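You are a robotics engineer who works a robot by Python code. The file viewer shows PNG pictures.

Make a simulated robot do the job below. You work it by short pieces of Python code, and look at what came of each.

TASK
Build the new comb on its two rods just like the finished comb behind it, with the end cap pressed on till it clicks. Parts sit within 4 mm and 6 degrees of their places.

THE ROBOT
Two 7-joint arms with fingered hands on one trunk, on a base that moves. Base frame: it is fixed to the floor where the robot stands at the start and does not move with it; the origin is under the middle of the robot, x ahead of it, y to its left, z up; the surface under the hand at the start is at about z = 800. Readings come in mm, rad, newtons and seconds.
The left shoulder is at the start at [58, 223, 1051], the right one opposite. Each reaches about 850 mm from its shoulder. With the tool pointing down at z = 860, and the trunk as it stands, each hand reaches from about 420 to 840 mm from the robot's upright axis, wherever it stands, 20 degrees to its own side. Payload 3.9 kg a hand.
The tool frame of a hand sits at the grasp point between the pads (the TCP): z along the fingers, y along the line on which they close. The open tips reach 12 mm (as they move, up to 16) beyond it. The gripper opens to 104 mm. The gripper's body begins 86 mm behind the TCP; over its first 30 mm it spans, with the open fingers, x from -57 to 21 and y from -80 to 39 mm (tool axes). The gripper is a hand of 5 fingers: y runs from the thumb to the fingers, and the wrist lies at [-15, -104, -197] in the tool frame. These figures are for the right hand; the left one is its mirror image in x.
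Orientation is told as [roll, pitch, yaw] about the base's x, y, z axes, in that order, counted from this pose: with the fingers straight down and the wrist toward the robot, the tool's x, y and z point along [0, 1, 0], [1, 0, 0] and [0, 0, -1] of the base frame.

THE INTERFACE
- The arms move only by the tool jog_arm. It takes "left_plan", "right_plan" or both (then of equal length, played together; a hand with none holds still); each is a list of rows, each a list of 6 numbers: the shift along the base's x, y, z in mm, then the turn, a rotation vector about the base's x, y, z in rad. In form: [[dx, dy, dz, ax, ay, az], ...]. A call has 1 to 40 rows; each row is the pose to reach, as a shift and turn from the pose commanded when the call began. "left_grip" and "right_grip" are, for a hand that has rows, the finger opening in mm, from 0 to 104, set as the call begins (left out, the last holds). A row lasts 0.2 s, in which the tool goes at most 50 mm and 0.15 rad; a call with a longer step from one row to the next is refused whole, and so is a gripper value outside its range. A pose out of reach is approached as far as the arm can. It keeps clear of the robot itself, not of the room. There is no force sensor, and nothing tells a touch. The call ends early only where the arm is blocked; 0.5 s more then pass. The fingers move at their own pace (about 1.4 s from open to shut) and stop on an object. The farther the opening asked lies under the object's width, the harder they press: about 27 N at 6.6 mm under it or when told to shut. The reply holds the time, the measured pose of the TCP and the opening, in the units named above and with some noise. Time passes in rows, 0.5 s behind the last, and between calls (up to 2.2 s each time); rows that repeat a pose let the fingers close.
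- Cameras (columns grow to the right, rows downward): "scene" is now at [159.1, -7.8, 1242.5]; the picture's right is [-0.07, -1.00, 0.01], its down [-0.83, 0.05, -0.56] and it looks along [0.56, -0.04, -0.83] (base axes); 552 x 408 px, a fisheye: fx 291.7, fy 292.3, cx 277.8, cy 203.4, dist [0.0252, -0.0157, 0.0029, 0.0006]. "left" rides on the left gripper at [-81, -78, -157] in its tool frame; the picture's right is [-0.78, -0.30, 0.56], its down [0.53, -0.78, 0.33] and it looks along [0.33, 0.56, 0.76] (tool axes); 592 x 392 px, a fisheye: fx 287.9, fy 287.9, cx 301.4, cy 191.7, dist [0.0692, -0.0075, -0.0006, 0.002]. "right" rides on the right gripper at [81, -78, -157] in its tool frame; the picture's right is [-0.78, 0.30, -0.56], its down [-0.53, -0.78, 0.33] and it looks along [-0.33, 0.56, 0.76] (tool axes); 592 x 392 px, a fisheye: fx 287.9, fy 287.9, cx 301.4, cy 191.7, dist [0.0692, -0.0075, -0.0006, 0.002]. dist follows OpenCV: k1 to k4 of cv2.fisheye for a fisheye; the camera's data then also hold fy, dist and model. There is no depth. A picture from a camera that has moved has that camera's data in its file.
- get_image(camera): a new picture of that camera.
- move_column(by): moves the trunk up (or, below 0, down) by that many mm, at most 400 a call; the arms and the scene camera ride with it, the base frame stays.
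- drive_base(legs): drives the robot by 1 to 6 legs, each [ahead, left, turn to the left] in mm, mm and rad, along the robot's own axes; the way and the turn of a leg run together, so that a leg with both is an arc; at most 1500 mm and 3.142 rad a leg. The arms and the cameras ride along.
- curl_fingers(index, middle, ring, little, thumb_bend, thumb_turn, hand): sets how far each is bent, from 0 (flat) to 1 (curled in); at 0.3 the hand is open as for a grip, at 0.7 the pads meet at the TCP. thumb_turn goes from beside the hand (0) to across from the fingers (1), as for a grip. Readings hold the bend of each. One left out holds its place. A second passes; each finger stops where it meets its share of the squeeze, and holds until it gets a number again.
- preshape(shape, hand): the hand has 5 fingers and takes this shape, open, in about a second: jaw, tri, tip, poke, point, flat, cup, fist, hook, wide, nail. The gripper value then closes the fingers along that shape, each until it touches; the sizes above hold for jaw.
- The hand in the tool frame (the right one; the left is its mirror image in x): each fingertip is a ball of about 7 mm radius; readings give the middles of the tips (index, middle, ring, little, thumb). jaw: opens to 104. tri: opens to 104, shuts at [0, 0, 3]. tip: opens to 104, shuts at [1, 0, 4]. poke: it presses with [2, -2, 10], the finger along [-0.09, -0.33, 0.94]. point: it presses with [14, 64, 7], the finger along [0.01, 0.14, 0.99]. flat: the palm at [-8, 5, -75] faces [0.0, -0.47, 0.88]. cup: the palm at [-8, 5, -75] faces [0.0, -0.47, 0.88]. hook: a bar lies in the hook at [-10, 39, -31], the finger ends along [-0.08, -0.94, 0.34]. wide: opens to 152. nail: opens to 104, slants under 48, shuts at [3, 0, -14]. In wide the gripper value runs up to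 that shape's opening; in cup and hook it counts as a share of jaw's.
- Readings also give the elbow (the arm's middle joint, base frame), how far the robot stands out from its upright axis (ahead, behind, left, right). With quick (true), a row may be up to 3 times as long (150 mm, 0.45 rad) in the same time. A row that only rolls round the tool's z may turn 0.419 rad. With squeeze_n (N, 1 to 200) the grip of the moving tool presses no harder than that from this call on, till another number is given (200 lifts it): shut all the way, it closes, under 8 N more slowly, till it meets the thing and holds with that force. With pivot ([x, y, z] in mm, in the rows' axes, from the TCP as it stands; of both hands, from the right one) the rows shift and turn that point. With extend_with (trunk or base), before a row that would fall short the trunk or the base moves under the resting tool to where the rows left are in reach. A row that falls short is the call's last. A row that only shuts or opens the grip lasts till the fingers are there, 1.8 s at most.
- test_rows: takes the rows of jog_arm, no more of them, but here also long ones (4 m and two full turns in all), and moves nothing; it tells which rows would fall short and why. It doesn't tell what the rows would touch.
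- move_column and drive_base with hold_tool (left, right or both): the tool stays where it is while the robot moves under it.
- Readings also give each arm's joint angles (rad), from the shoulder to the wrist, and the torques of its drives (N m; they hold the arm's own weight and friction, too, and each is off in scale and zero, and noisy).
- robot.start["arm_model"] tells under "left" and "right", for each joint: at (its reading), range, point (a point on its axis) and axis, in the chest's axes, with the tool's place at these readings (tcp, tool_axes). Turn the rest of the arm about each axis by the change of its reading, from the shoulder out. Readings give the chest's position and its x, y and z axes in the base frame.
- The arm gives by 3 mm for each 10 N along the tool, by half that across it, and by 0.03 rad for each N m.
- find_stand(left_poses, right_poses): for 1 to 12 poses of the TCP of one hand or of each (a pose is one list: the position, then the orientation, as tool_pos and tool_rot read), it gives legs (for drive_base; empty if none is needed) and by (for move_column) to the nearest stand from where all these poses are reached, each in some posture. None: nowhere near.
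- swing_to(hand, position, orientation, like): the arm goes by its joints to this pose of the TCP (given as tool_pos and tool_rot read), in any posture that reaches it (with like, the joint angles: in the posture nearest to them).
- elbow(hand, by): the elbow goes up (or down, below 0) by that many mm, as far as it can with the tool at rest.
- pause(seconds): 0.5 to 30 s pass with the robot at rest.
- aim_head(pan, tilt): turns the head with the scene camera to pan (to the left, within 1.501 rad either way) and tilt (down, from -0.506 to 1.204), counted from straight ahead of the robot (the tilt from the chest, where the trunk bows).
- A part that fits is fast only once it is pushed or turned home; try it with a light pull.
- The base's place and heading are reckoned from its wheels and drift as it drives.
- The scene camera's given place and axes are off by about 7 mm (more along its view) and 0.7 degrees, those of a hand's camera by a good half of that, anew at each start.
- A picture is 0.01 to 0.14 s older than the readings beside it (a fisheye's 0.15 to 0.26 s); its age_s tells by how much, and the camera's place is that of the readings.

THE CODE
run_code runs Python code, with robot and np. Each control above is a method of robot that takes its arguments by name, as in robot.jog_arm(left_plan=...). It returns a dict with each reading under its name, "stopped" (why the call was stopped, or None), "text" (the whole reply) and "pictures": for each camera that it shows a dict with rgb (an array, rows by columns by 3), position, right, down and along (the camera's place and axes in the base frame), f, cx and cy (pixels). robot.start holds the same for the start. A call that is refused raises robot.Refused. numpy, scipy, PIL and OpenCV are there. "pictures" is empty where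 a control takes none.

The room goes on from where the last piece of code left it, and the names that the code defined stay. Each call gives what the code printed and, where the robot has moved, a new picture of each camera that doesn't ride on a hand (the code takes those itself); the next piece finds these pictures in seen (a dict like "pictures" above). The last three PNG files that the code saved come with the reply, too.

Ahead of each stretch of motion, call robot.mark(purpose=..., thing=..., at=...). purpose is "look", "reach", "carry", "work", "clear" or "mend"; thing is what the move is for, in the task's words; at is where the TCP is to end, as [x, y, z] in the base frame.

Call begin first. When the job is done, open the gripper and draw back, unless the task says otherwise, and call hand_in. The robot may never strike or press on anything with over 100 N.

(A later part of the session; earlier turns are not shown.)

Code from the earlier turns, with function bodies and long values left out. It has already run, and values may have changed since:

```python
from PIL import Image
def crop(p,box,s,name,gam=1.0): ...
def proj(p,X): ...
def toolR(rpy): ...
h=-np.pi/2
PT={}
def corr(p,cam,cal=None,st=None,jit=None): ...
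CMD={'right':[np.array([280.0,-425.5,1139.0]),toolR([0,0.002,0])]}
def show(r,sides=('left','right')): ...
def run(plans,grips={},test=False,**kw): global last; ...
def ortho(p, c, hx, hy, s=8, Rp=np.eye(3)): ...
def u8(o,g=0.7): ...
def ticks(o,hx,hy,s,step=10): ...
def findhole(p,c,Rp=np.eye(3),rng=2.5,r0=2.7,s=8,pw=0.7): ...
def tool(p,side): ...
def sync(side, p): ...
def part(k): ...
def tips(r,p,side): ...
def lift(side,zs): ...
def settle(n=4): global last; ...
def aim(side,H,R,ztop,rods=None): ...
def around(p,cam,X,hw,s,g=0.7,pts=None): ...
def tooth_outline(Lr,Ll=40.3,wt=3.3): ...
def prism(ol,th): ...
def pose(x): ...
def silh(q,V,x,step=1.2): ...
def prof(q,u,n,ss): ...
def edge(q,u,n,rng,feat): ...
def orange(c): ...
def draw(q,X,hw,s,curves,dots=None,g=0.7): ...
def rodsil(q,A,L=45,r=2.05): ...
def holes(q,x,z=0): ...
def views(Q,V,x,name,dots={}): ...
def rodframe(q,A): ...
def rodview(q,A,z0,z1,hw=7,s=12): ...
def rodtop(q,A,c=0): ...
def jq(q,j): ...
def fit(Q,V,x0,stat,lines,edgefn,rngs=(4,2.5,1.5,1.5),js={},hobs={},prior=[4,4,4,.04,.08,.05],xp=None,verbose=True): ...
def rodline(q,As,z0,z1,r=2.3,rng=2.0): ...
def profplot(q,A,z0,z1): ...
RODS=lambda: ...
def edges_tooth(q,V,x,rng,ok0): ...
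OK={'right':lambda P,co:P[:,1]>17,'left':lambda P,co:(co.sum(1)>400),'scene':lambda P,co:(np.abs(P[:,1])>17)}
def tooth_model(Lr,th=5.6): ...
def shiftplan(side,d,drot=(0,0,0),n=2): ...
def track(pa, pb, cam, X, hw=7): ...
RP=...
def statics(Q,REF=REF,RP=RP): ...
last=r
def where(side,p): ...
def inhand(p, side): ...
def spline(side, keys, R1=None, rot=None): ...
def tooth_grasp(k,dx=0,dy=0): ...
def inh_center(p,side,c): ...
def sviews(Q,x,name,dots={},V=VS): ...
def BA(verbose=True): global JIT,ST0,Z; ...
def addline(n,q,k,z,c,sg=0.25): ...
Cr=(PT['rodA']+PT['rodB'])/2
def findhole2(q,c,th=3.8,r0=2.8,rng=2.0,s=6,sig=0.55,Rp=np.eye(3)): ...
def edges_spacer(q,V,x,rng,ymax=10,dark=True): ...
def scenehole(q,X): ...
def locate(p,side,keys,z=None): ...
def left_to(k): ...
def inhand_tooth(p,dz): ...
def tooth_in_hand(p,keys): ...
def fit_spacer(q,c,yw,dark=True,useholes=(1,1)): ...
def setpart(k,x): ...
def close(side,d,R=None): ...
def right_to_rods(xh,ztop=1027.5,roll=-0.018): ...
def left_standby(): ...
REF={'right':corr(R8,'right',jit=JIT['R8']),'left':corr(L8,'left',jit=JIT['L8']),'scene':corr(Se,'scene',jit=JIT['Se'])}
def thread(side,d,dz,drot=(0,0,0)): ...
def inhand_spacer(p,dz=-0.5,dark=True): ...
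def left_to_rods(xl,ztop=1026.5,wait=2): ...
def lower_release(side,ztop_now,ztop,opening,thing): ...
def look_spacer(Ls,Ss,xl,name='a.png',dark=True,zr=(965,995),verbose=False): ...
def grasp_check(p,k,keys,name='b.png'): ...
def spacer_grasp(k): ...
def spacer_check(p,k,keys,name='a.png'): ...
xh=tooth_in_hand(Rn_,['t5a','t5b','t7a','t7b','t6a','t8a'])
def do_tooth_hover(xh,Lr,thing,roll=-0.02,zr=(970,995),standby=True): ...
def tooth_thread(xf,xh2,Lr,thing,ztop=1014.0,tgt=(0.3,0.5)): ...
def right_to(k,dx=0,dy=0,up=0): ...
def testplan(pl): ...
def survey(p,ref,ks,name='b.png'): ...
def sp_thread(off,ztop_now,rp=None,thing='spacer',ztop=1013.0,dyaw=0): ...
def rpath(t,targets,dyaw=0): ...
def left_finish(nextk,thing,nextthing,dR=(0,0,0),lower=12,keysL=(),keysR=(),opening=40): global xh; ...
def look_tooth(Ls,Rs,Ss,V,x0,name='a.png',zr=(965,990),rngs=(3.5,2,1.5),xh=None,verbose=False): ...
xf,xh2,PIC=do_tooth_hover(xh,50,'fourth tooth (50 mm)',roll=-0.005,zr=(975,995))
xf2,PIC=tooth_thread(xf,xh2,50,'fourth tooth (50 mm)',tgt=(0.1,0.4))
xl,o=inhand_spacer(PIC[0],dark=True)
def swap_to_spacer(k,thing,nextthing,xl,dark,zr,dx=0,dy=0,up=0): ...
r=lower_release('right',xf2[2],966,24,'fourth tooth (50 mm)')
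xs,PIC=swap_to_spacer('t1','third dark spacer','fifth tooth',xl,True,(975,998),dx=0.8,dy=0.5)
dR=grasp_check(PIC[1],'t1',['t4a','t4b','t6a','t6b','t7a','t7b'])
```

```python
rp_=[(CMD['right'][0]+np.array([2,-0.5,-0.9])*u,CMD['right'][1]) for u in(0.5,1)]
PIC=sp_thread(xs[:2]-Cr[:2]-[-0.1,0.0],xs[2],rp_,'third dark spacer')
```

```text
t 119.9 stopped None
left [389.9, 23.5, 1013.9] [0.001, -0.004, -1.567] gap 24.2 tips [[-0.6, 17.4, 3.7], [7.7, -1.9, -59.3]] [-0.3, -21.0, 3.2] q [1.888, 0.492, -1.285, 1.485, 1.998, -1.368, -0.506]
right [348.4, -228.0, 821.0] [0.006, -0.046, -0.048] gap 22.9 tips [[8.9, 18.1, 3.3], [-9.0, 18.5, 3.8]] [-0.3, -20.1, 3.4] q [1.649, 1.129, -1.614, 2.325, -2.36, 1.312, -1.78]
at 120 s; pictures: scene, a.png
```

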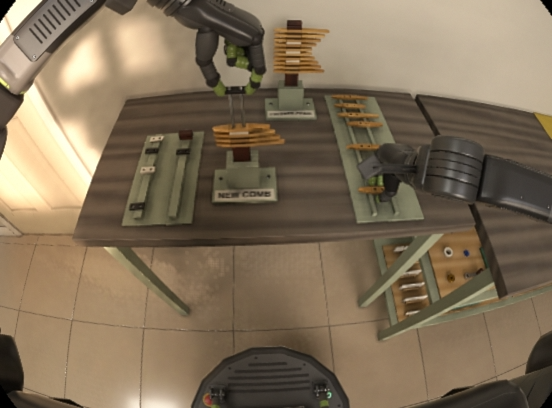

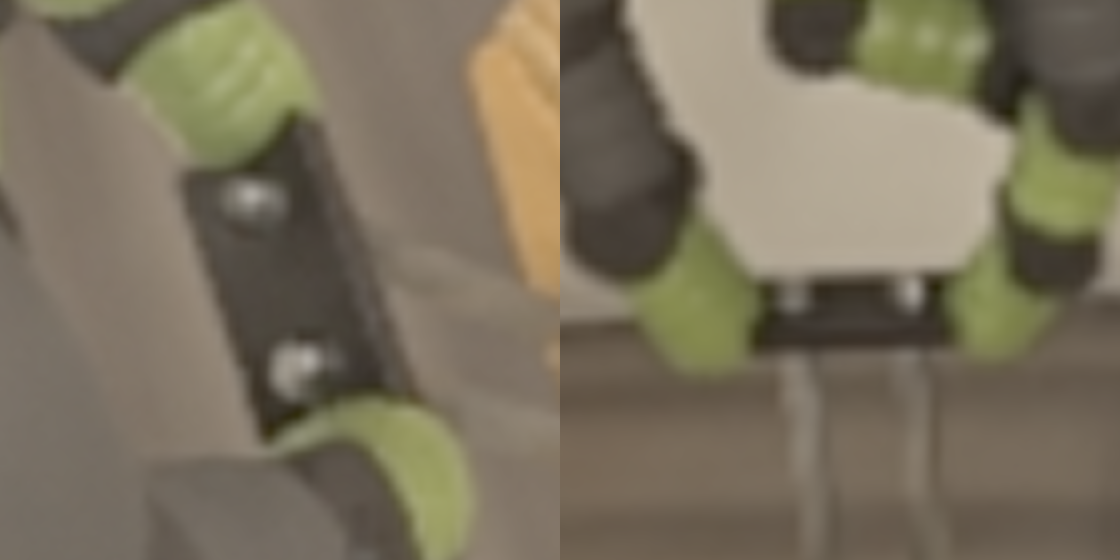

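```python
dL,yw,PIC=left_finish('A2','third dark spacer','second white spacer',dR=np.zeros(3),keysL=['A0a','A0b','A2a','A2b','B3b'],keysR=['t4a','t4b','t6a','t6b','t7a','t7b'])
```

```text
t 122.4 stopped None
left [390.8, 22.2, 1001.2] [0.001, -0.004, -1.567] gap 39.1 tips [[0.5, 27.1, 3.8], [8.0, -4.2, -48.5]] [0.8, -28.4, 2.6] q [1.88, 0.503, -1.311, 1.504, 1.998, -1.337, -0.513]
right [348.7, -227.8, 820.9] [0.006, -0.046, -0.048] gap 8.8 tips [[8.7, 11.2, 4.1], [-9.5, 9.4, 4.9]] [-0.2, -13.4, 3.1] q [1.648, 1.127, -1.614, 2.323, -2.361, 1.312, -1.78]
t 126.5 stopped None
left [419.9, 226.5, 820.0] [0.0, -0.004, -1.577] gap 39.1 tips [[0.5, 27.1, 3.8], [8.0, -4.2, -48.5]] [0.8, -28.4, 2.6] q [1.506, 0.897, -1.312, 1.449, 1.99, -1.309, -1.107]
right [348.5, -227.6, 821.2] [0.004, -0.046, -0.048] gap 7.8 tips [[8.7, 11.2, 4.1], [-9.5, 9.4, 4.9]] [-0.2, -13.4, 3.1] q [1.653, 1.131, -1.611, 2.327, -2.356, 1.314, -1.782]
left cmd [419.93 224.56 820.9 ] cam-cmd [-1.86  0.73 -0.38]
locate ['A0a', 'A0b', 'A2a', 'A2b', 'B3b'] j [ 1.27 -0.07 -0.52 -1.35 -1.1  -0.47] res [1.56 0.2  0.4  0.31 3.11]
TCP [419.47 224.97 820.2 ] spacer [419.04 224.1  819.97] was [418.93 224.26 819.97] yaw [-0.38  0.06]
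dL [-0.23 -0.86  0.17]
locate ['t4a', 't4b', 't6a', 't7a', 't7b'] j [ 0.07  0.54 -0.09  0.28 -0.33  0.02] res [0.13 0.07 0.14 0.34 0.12]
in hand [-1.91 -1.09 -1.29] -5.05 holes [array([-1.14,  6.83, -1.29]), array([-2.76, -9.4 , -1.29])] 67
at 127 s; pictures: scene, a.png, c.png
```

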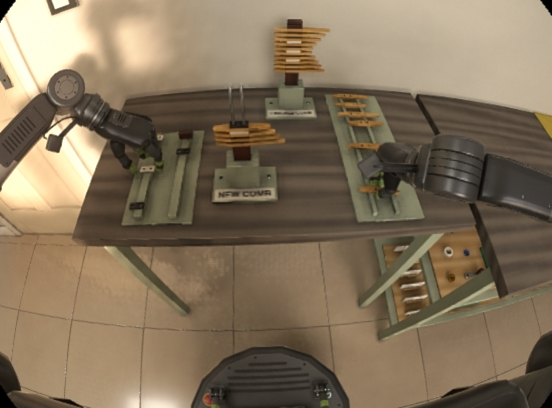

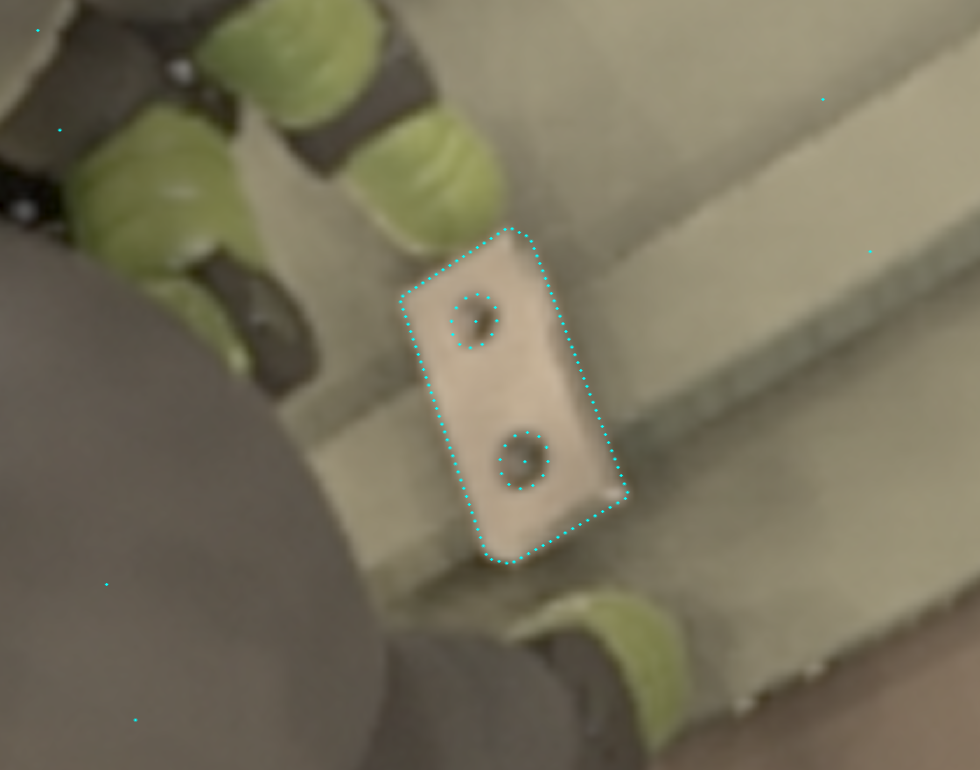

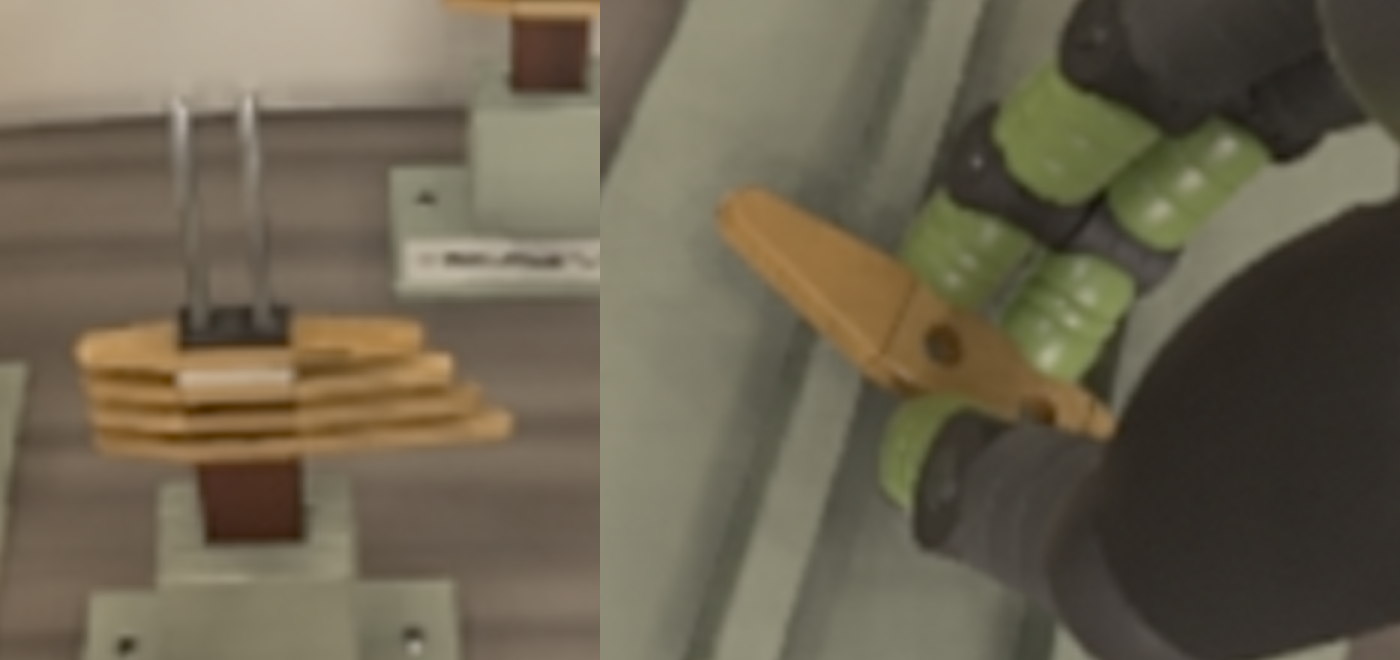

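```python
robot.mark(purpose='reach',thing='second white spacer',at=[419.2,224.1,820.4])
r=close('left',np.array([-0.2,-0.8,0.2])); show(r,['left'])
OFFR=np.array([-1.7,0.9,1.0])
xf,xh2,PIC=do_tooth_hover(xh,42,'fifth tooth (42 mm)',roll=0.0,zr=(982,998))
```

```text
t 128.1 stopped None
left [419.7, 223.6, 821.1] [0.0, -0.004, -1.577] gap 23.3 tips [[0.6, 17.8, 4.5], [8.4, -2.5, -55.0]] [-0.3, -21.6, 2.9] q [1.508, 0.895, -1.312, 1.452, 1.99, -1.309, -1.103]
t 132.9 stopped None
left [360.9, 156.5, 896.3] [0.0, -0.005, -1.577] gap 23.3 tips [[-1.5, 17.1, 4.3], [8.1, -1.4, -59.4]] [-0.3, -21.6, 2.9] q [1.625, 0.908, -1.293, 1.765, 1.974, -1.283, -0.752]
right [391.3, 26.8, 1030.2] [-0.002, -0.049, 0.09] gap 8.3 tips [[10.5, 12.3, 4.4], [-9.1, 11.0, 5.1]] [1.2, -12.9, 3.7] q [2.073, 0.281, -1.414, 1.759, -1.89, 1.627, -1.78]
right cmd [ 392.41   25.1  1027.79] cam-cmd [-1.94  1.62  1.9 ]
in hand [-1.47 -0.63 -1.29] -6.23 holes [array([-0.54,  6.99, -1.29]), array([-2.5 , -8.67, -1.29])] 65
rod lines -0.1 -0.36 statics {'right': 6, 'left': 7, 'scene': 6}
part [ 389.36   26.33 1028.43] off [0.56 1.41] deg [ 0.04  2.08 -1.49] sd [0.35 0.3  0.3 ] [0.32 1.2  0.42]
at 133 s; pictures: scene, a.png
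```

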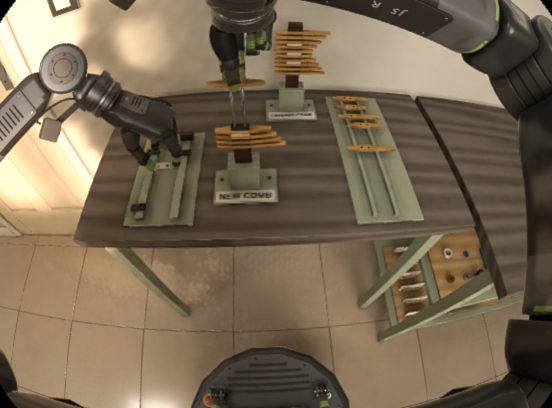

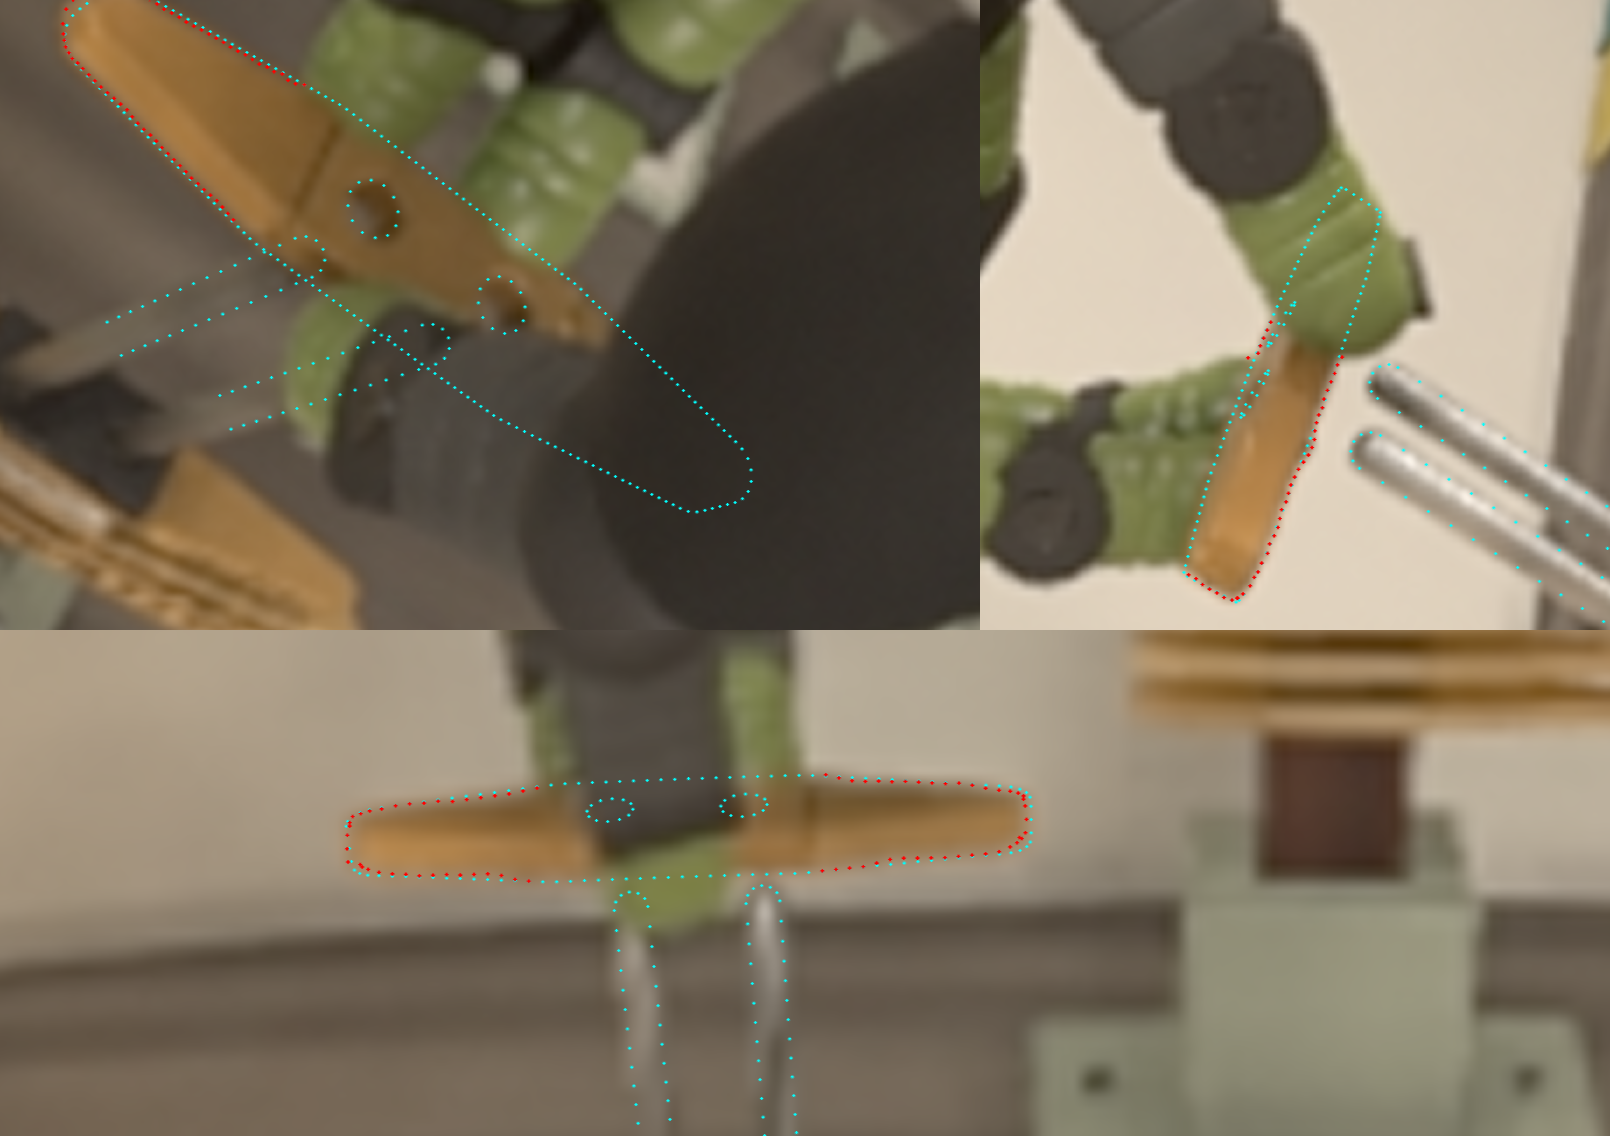

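```python
xf2,PIC=tooth_thread(xf,xh2,42,'fifth tooth (42 mm)',tgt=(0.2,0.4))
xl,o=inhand_spacer(PIC[0],dark=False); Image.fromarray(o).save('c.png')
for k in ['t6','t7','t8','t9']: print(k,part(k))
```

```text
t 134.8 stopped None
right [390.5, 25.5, 1014.8] [-0.001, -0.046, 0.1] gap 8.1 tips [[8.8, 11.2, 4.0], [-10.3, 9.5, 4.7]] [1.2, -12.9, 3.7] q [2.051, 0.291, -1.429, 1.787, -1.911, 1.611, -1.766]
rod lines -1.06 0.35 statics {'right': 5, 'left': 7, 'scene': 6}
part [ 388.3    25.35 1014.06] off [-0.51  0.43] deg [-0.93  3.65 -1.47] sd [0.39 0.29 0.34] [0.44 1.45 0.54]
spacer in hand [-1.14  2.59 -0.5 ] 0.53 guess y 1.5
t6 (array([ 537.52, -244.58,  821.06]), np.float64(-0.011447784633592471))
t7 (array([ 568.98, -228.07,  821.06]), np.float64(-0.0038458068208945735))
t8 (array([ 605.37, -228.17,  821.06]), np.float64(0.004638465632192223))
t9 (array([ 641.76, -228.1 ,  821.06]), np.float64(-0.005039189465570633))
at 135 s; pictures: scene, a.png, c.png
```

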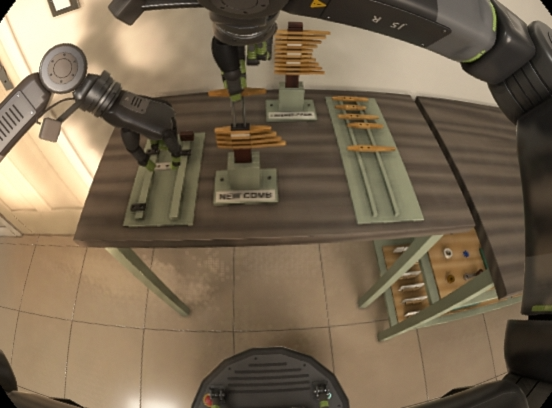

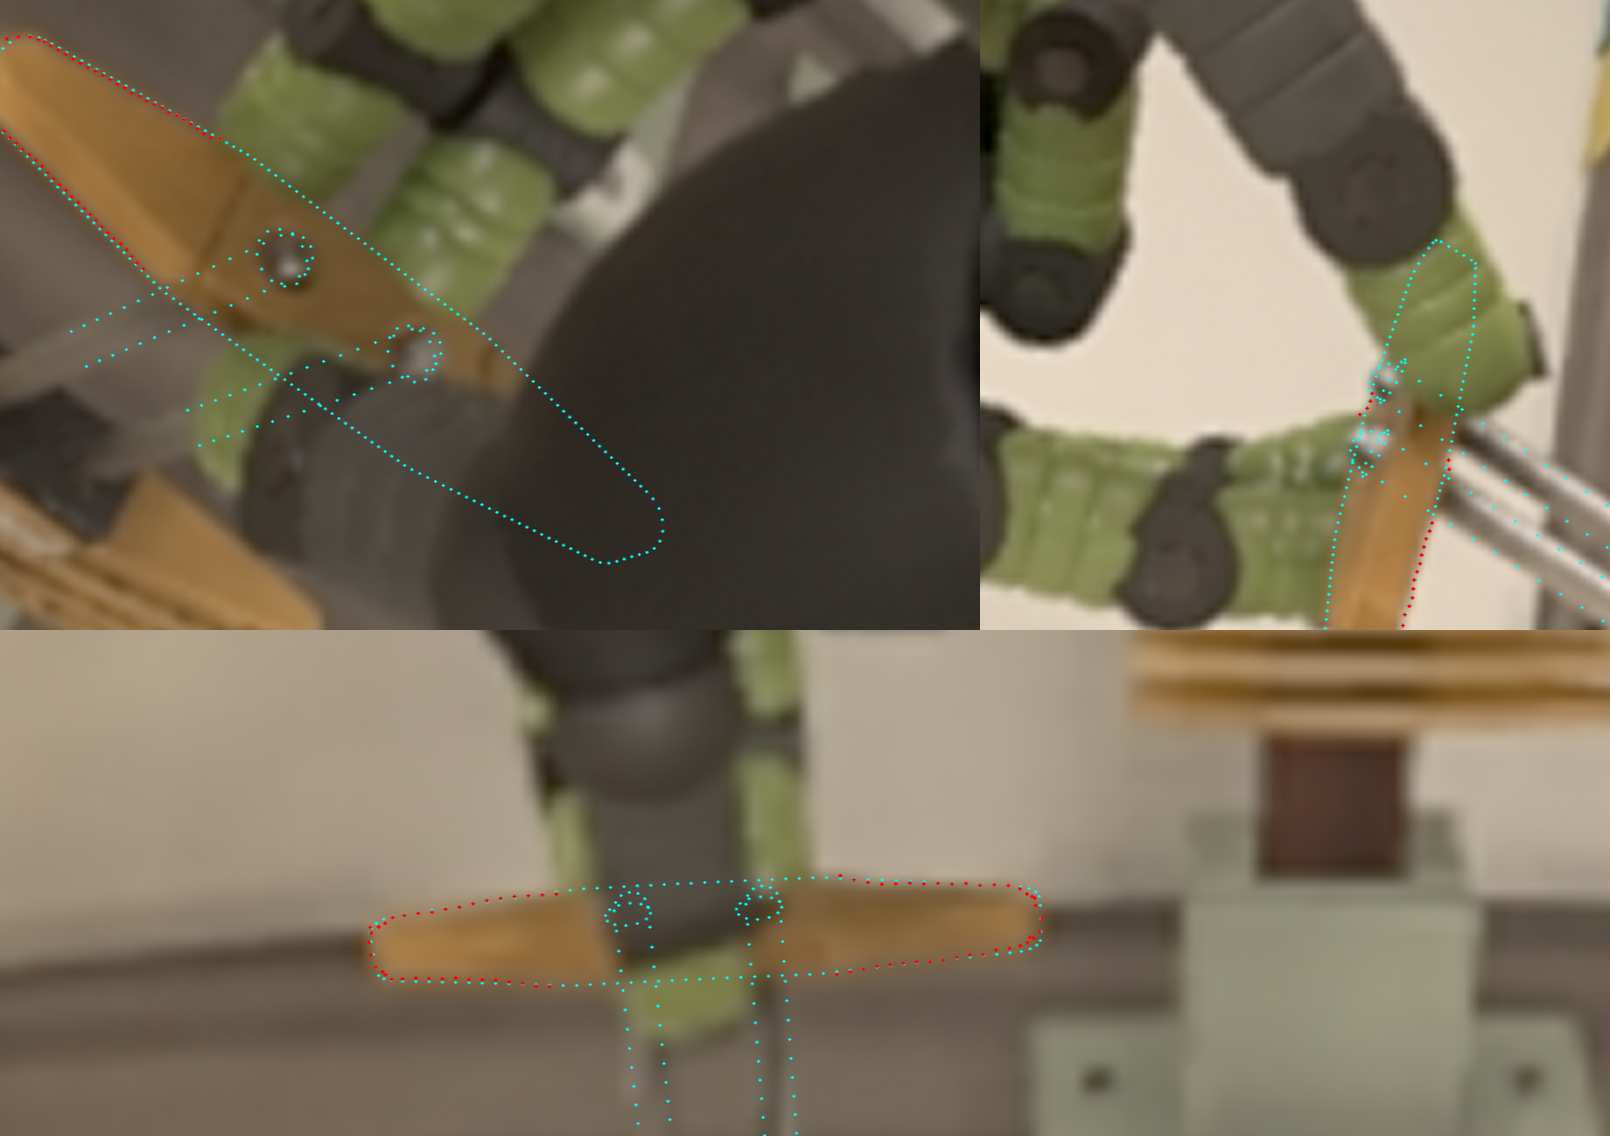

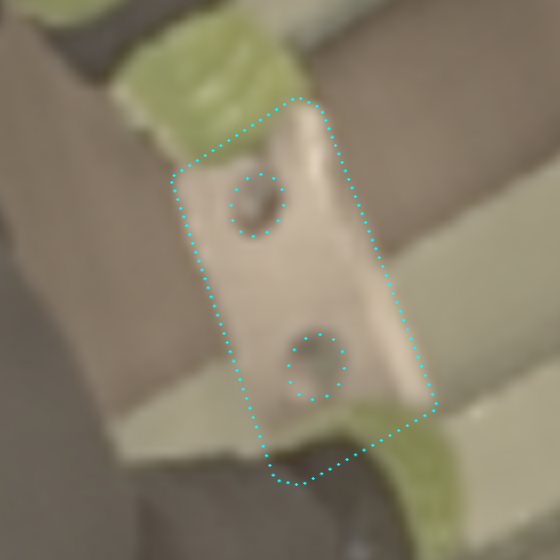

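```python
def right_to(k,dx=0,dy=0,up=0):
    g,Rg=tooth_grasp(k,dx+0.7,dy+0.2); g[2]=820.3+up; p=CMD['right'][0]; top=np.array([p[0],p[1],1032.]); n0=max(2,int(np.ceil((1032-p[2])/19)))
    if g[0]>520:
        m=np.array([420,-110,1030]); m2=np.array([min(515,g[0]-45),-215,972]); w=np.array([g[0]-8,g[1],895]); n1=int(np.ceil(np.linalg.norm(m2-m)/40)); n2=int(np.ceil(np.linalg.norm(w-m2)/36))
        keys=[(n0,top),(n0+1,top+[2,-14,13]),(n0+4,m),(n0+4+n1,m2),(n0+4+n1+n2,w)]; n1+=n2
    else:
        m=np.array([p[0]+(g[0]-p[0])*0.2,-105,1028]); w=np.array([g[0]-(g[0]-p[0])*0.05,g[1]+8,905]); n1=int(np.ceil(np.linalg.norm(w-m)/36))
        keys=[(n0,top),(n0+1,top+[0,-14,13]),(n0+4,m),(n0+4+n1,w)]
    tail=[(n0+6+n1,g+[0,0,24]),(n0+9+n1,g)] if up==0 else [(n0+6+n1,g+[0,0,16]),(n0+8+n1,g)]
    return spline('right',keys+tail,Rg,(n0+1,n0+5+n1)),g
def right_to_rods(xh,ztop=1027.5,roll=-0.018):
    R=toolR([roll,-0.05,-xh[5]]); gl=np.array([Cr[0],Cr[1],ztop])-OFFR-xh[:3]; p=CMD['right'][0]
    if p[0]>520:
        a=np.array([p[0]-8,p[1],880]); a2=np.array([min(505,p[0]-50),-208,975]); b=np.array([425,-125,1034]); n0=int(np.ceil(np.linalg.norm(a2-a)/39)); n1=n0+int(np.ceil(np.linalg.norm(b-a2)/39)); mid=[(3+n0,a2)]
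    else:
        a=np.array([p[0],p[1]+3,880]); b=np.array([p[0]+(gl[0]-p[0])*0.65,-135,1028]); n1=int(np.ceil(np.linalg.norm(b-a)/38)); mid=[]
    return spline('right',[(1,p+[0,0,6]),(2,p+[0,0,26]),(3,a)]+mid+[(3+n1,b),(6+n1,[gl[0]+(3 if p[0]>520 else 0),-25,1052]),(8+n1,gl+[0,-4,19]),(9+n1,gl+[0,0,10]),(11+n1,gl)],R,(3,7+n1)),gl
r=lower_release('right',xf2[2],967,17.5,'fifth tooth (42 mm)'); show(r,['right'])
xs,PIC=swap_to_spacer('t8','second white spacer','sixth tooth',xl,False,(982,999),dx=0.5,dy=0,up=15)
t,qq=survey(PIC[1],['t7a','t7b','t8a','t8b','t6a','t6b','t4a','t4b'],['t8','t7','t6'])
```

```text
t 137.7 stopped None
right [390.1, 24.8, 968.5] [-0.001, -0.046, 0.1] gap 17.3 tips [[8.8, 15.9, 3.9], [-9.1, 16.5, 3.5]] [-0.1, -16.9, 2.7] q [1.979, 0.305, -1.491, 1.852, -1.995, 1.567, -1.703]
t 143.3 stopped None
left [391.4, 23.2, 1026.6] [0.0, 0.004, -1.574] gap 23.2 tips [[0.0, 16.7, 3.4], [8.1, -1.4, -59.4]] [0.2, -22.6, 3.1] q [1.93, 0.48, -1.299, 1.454, 2.032, -1.386, -0.518]
right [606.5, -227.5, 838.0] [0.003, -0.051, 0.006] gap 17.2 tips [[8.6, 15.1, 4.1], [-9.1, 16.5, 3.5]] [-0.1, -16.9, 2.7] q [1.677, 0.614, -1.525, 1.21, -2.058, 0.997, -2.421]
left cmd [ 391.24   22.73 1027.4 ] cam-cmd [-0.51  0.76 -0.24]
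right cmd [ 606.87 -228.47  835.3 ] cam-cmd [-2.07  0.5   1.98]
spacer in hand [-0.7   2.77 -0.5 ] 0.3 guess y 3.55
rod line -0.08 statics {'left': 9, 'scene': 8}
part [ 390.39   26.06 1026.1 ] off [1.58 1.14] deg [ 0.21  3.65 -0.03] sd [0.58 0.6  1.13] [1.35 2.5  0.92]
J [ 0.22 -0.   -0.36  0.13 -0.11 -1.3 ]
locate ['t7a', 't7b', 't8a', 't8b', 't6a', 't6b'] j [ 0.29 -0.05 -0.82  0.26 -0.3  -0.74] res [0.1  0.06 0.13 0.13 0.18 0.17]
t8 was [ 605.37 -228.17  821.06] holes [(array([ 605.42, -220.14]), np.float64(0.61)), (array([ 605.38, -236.06]), np.float64(0.53))]
t7 was [ 568.98 -228.07  821.06] holes [(array([ 568.95, -220.08]), np.float64(0.66)), (array([ 568.98, -236.04]), np.float64(0.67))]
t6 was [ 537.52 -244.58  821.06] holes [(array([ 537.51, -236.62]), np.float64(0.71)), (array([ 537.5 , -252.68]), np.float64(0.89))]
TCP [ 605.08 -228.04  836.46]
at 143 s; pictures: scene, a.png, c.png, b.png
```

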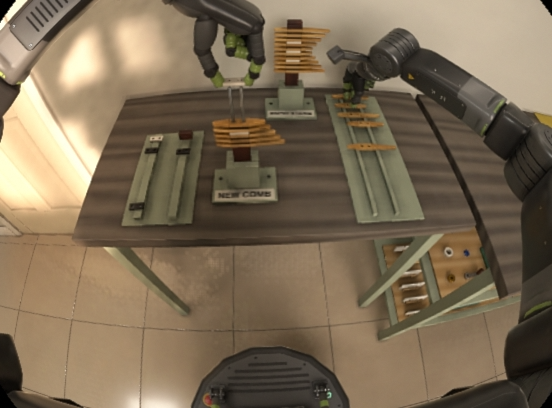

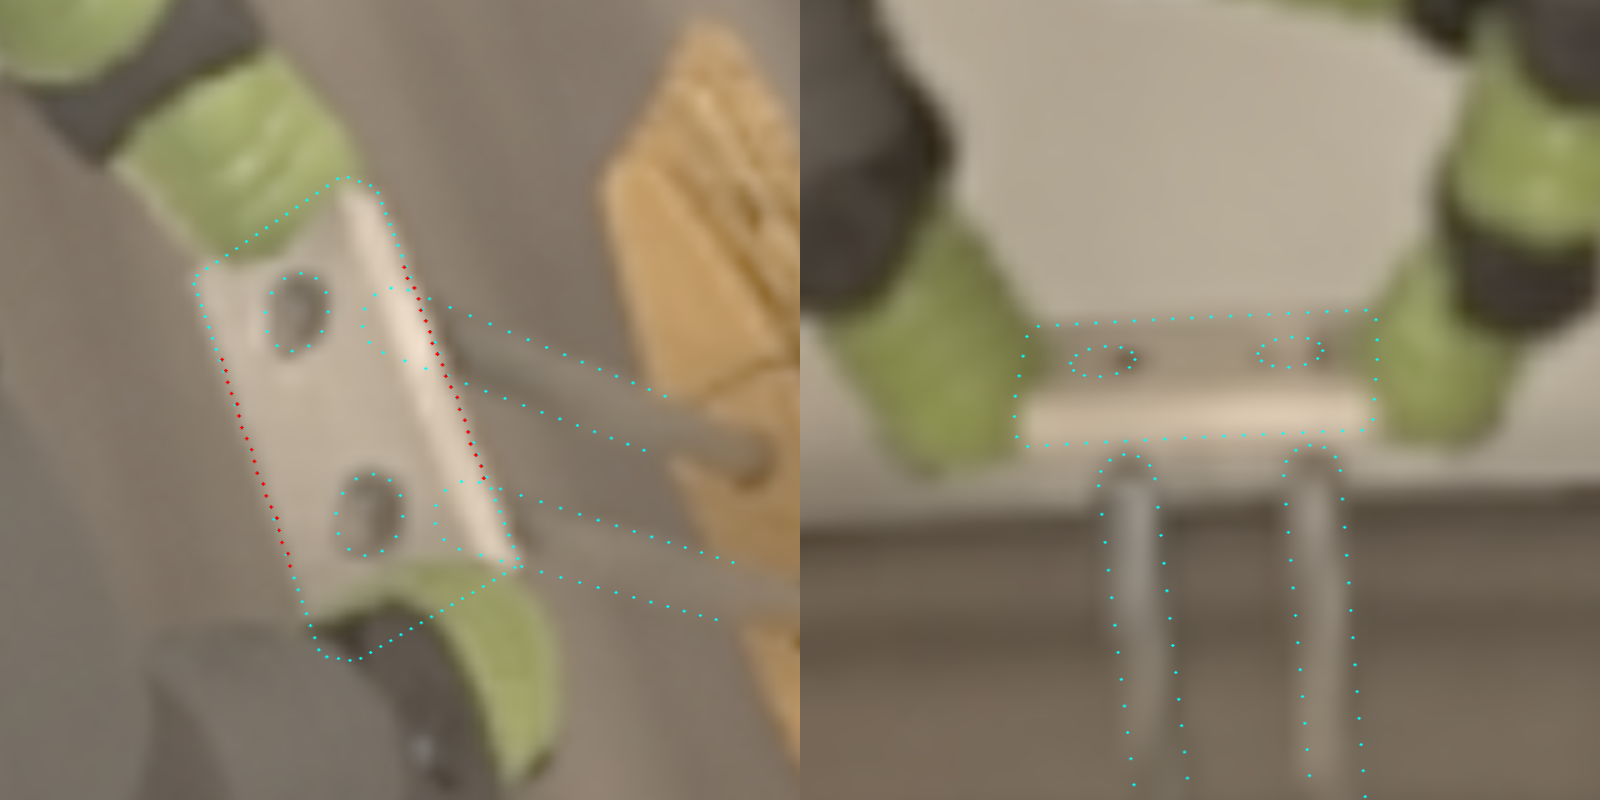

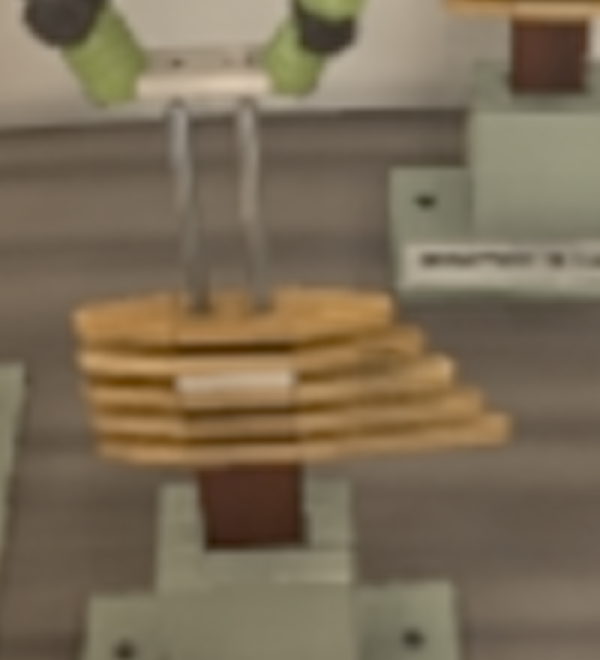

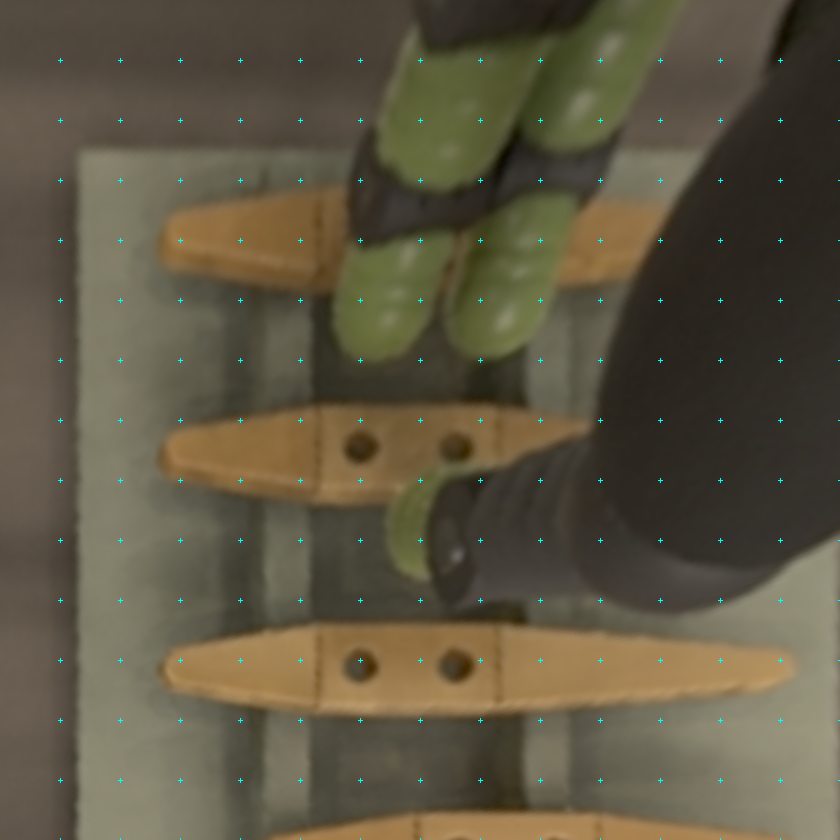

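```python
rp_=rpath(t,[[605.3,-228.1,832],[605.3,-228.1,827.5],[605.3,-228.1,824.5],[605.2,-228.1,822.6],[605.1,-228.1,821.6]])
PIC=sp_thread((1.3,1.0),1026.6,rp_,'second white spacer')
dR=grasp_check(PIC[1],'t8',['t7a','t7b','t6a','t6b','t4a','t4b','t8a']); print(dR)
```

```text
t 145.1 stopped None
left [390.5, 21.2, 1013.6] [0.002, 0.003, -1.582] gap 22.7 tips [[-2.1, 17.0, 4.2], [8.1, -1.4, -59.4]] [-1.0, -21.1, 2.3] q [1.906, 0.485, -1.304, 1.477, 2.018, -1.367, -0.524]
right [606.9, -226.3, 824.8] [0.004, -0.054, 0.005] gap 19.0 tips [[7.6, 15.1, 3.2], [-9.1, 16.5, 3.5]] [-0.1, -16.9, 2.7] q [1.655, 0.611, -1.531, 1.201, -2.075, 0.969, -2.41]
locate ['t7a', 't7b', 't6a', 't6b', 't8a'] j [ 0.54  0.49  0.03  0.27 -0.4  -0.29] res [0.14 0.15 0.18 0.19 0.03]
TCP [ 606.6  -227.47  823.23] tooth [ 605.26 -228.13  821.06] was [ 605.37 -228.17  821.06] yaw [ 0.27 -0.63]
[-1.04 -0.66 -2.07]
at 145 s; pictures: scene, a.png, b.png
```

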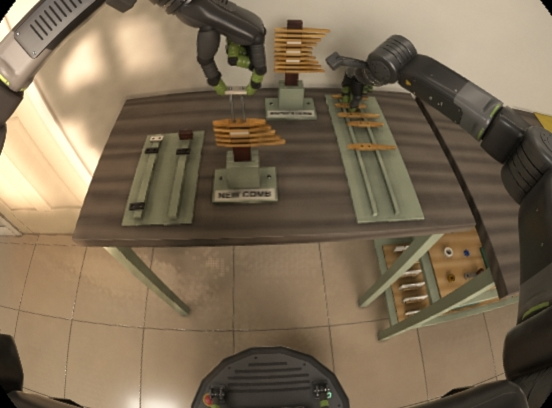

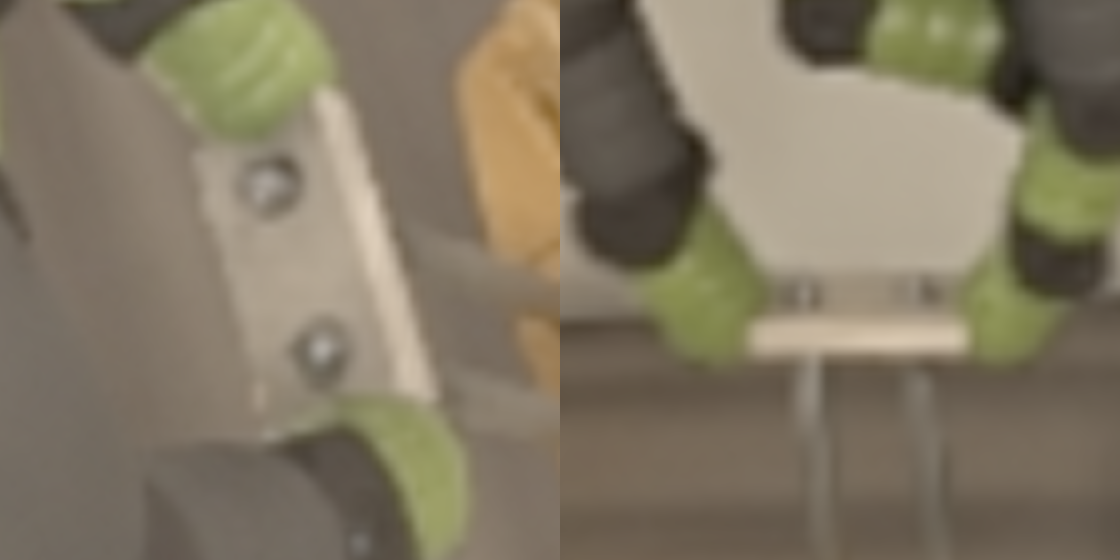

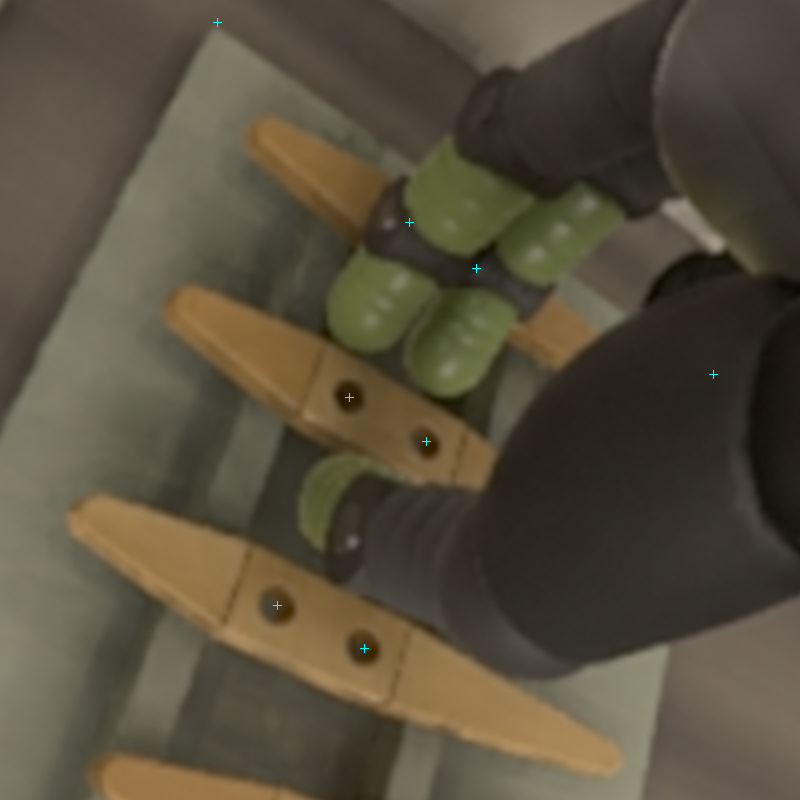

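```python
pL,RL=CMD['left']; robot.mark(purpose='carry',thing='second white spacer',at=[float(v) for v in pL-[0,0,12]])
r=run({'left':[(pL-[0,0,12*u],RL) for u in(0.55,1)],'right':[(CMD['right'][0]+[-1.4,-0.5,0],CMD['right'][1])]*2}); show(r,['right'])
dL,yw,PIC=left_finish('A0','second white spacer','fourth dark spacer',dR=np.zeros(3),lower=0,keysL=['A0a','A0b','B3b'],keysR=['t7a','t7b','t6a','t6b','t4a','t4b'])
```

```text
t 146.0 stopped None
right [605.4, -227.2, 825.2] [0.003, -0.057, 0.006] gap 17.8 tips [[8.7, 16.1, 3.7], [-9.1, 16.5, 3.5]] [-0.1, -16.9, 2.7] q [1.655, 0.616, -1.531, 1.213, -2.079, 0.97, -2.405]
t 147.8 stopped None
left [389.1, 22.8, 1002.3] [0.002, 0.003, -1.582] gap 38.9 tips [[0.0, 27.7, 4.0], [8.3, -4.2, -47.4]] [-0.4, -27.5, 3.5] q [1.881, 0.494, -1.307, 1.496, 2.002, -1.349, -0.527]
right [605.1, -228.3, 828.5] [0.006, -0.059, 0.006] gap 8.1 tips [[7.1, 5.7, 3.0], [-8.8, 9.1, 3.3]] [-0.4, -6.0, 1.5] q [1.658, 0.614, -1.529, 1.21, -2.075, 0.976, -2.407]
t 152.5 stopped None
left [333.5, 226.9, 820.9] [0.0, 0.0, -1.574] gap 38.9 tips [[0.0, 27.7, 4.0], [8.3, -4.2, -47.4]] [-0.4, -27.5, 3.5] q [1.475, 1.126, -1.328, 1.841, 1.977, -1.201, -0.965]
right [605.2, -228.0, 828.5] [0.004, -0.059, 0.004] gap 7.0 tips [[8.6, 6.3, 2.5], [-8.8, 9.1, 3.3]] [-0.4, -6.0, 1.5] q [1.663, 0.616, -1.527, 1.211, -2.075, 0.977, -2.407]
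left cmd [332.92 228.47 820.9 ] cam-cmd [-0.05 -1.99 -0.56]
locate ['A0a', 'A0b'] j [ 0.92  0.23  0.34  0.16 -0.56 -0.02] res [0.91 0.52]
TCP [333.88 226.74 820.71] spacer [331.81 228.16 819.97] was [331.92 228.17 819.97] yaw [-0.14  3.05]
dL [-1.88  1.42 -0.34]
locate ['t7a', 't7b', 't6a', 't6b'] j [-0.15 -0.04 -0.35  0.25 -0.14 -0.88] res [0.12 0.18 0.26 0.21]
in hand [-1.06  0.23 -6.34] 3.27 holes [array([-1.68,  8.19, -6.34]), array([ 2.07, -6.76, -6.34])] 50
at 153 s; pictures: scene, a.png, c.png
```

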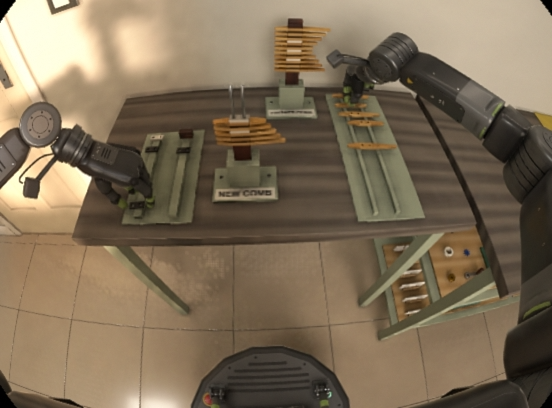

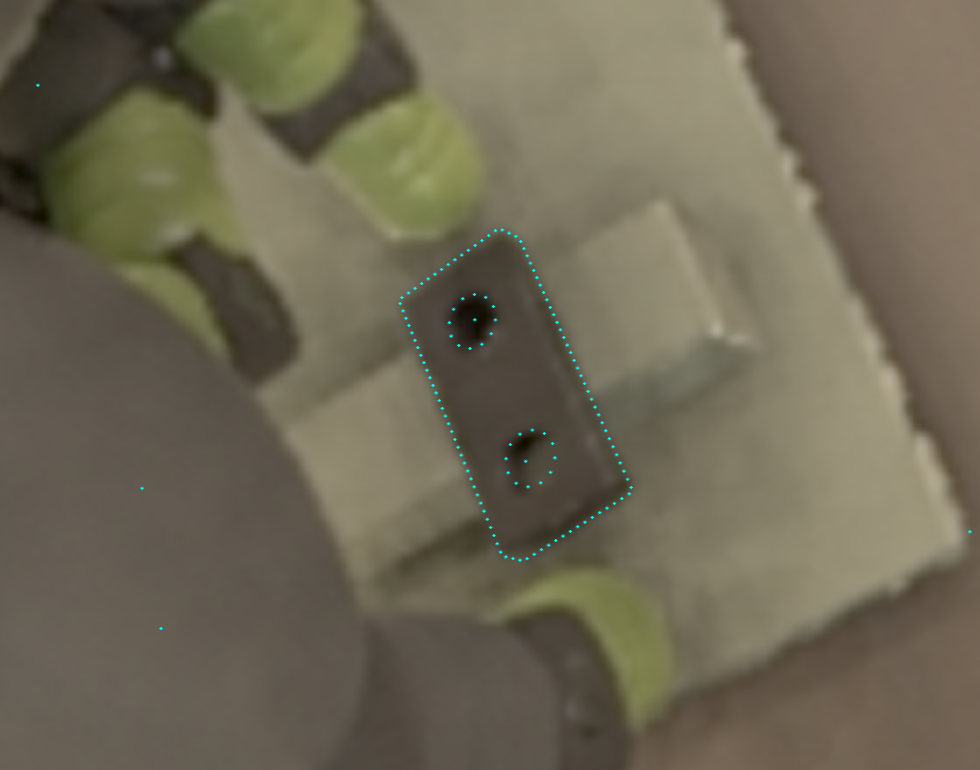

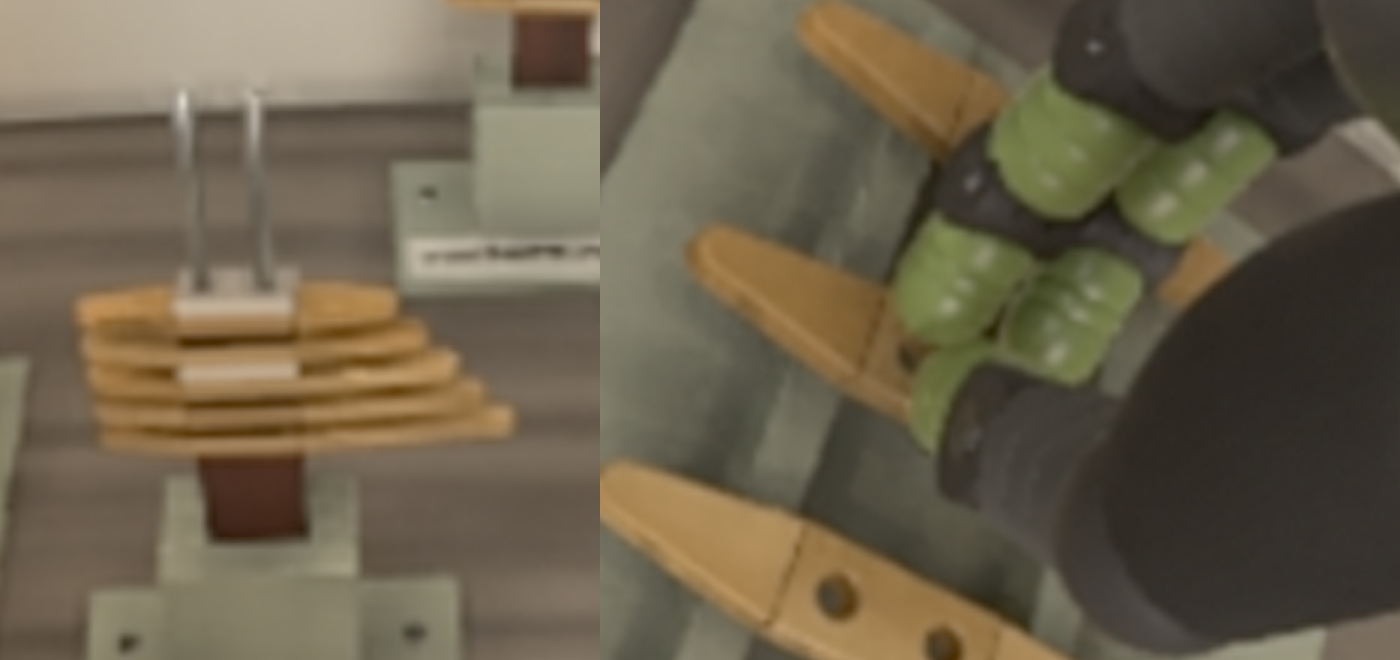

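```python
t,qq=locate(PIC[1],'right',['t7a','t7b','t6a','t6b']); print(t,CMD['right'][0])
Image.fromarray(ticks(u8(ortho(qq,[610,-230,Z['tooth']],60,60,7)),60,60,7,10)).save('c.png')
p,R=CMD['right']; robot.mark(purpose='mend',thing='sixth tooth (42 mm): grip it anew',at=[605.4,-228.1,825])
pl={'right':[(np.array([p[0]+0.5,p[1],z]),R) for z in(828,831.5,831.5,827,823.8)],'left':[(CMD['left'][0]+[-1.7,1.3,-0.3],toolR([0,0,h+0.05]))]*5}
r=run(pl,{'right':17.5,'left':0})
L,R_,S=settle(); show(last)
t,qq=locate(R_,'right',['t7a','t7b','t6a','t6b']); print(t,[findhole(qq,PT['t8'+e],rng=4)[0] for e in 'ab'])
Image.fromarray(ticks(u8(ortho(qq,[610,-230,Z['tooth']],60,60,7)),60,60,7,10)).save('b.png')
```

```text
locate ['t7a', 't7b', 't6a', 't6b'] j [-0.15 -0.04 -0.35  0.25 -0.14 -0.88] res [0.12 0.18 0.26 0.21]
[ 604.73 -227.11  827.41] [ 605.49 -229.03  820.44]
t 155.3 stopped None
left [332.5, 227.8, 821.0] [0.0, 0.0, -1.52] gap 23.5 tips [[-1.7, 17.3, 3.8], [8.4, -1.6, -58.5]] [-0.5, -21.6, 3.0] q [1.47, 1.148, -1.326, 1.868, 1.96, -1.169, -0.913]
right [604.7, -228.1, 825.2] [0.001, -0.051, 0.004] gap 18.0 tips [[9.0, 14.6, 4.1], [-9.0, 15.8, 4.1]] [-0.2, -17.1, 2.4] q [1.662, 0.618, -1.529, 1.213, -2.072, 0.981, -2.41]
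locate ['t7a', 't7b', 't6a', 't6b'] j [ 0.04  0.29 -0.12  0.35 -0.23 -0.64] res [0.12 0.11 0.17 0.21]
[ 604.03 -227.84  825.05] [array([ 603.74, -219.51,  821.06]), array([ 604.32, -235.32,  821.06])]
at 155 s; pictures: scene, c.png, b.png
```

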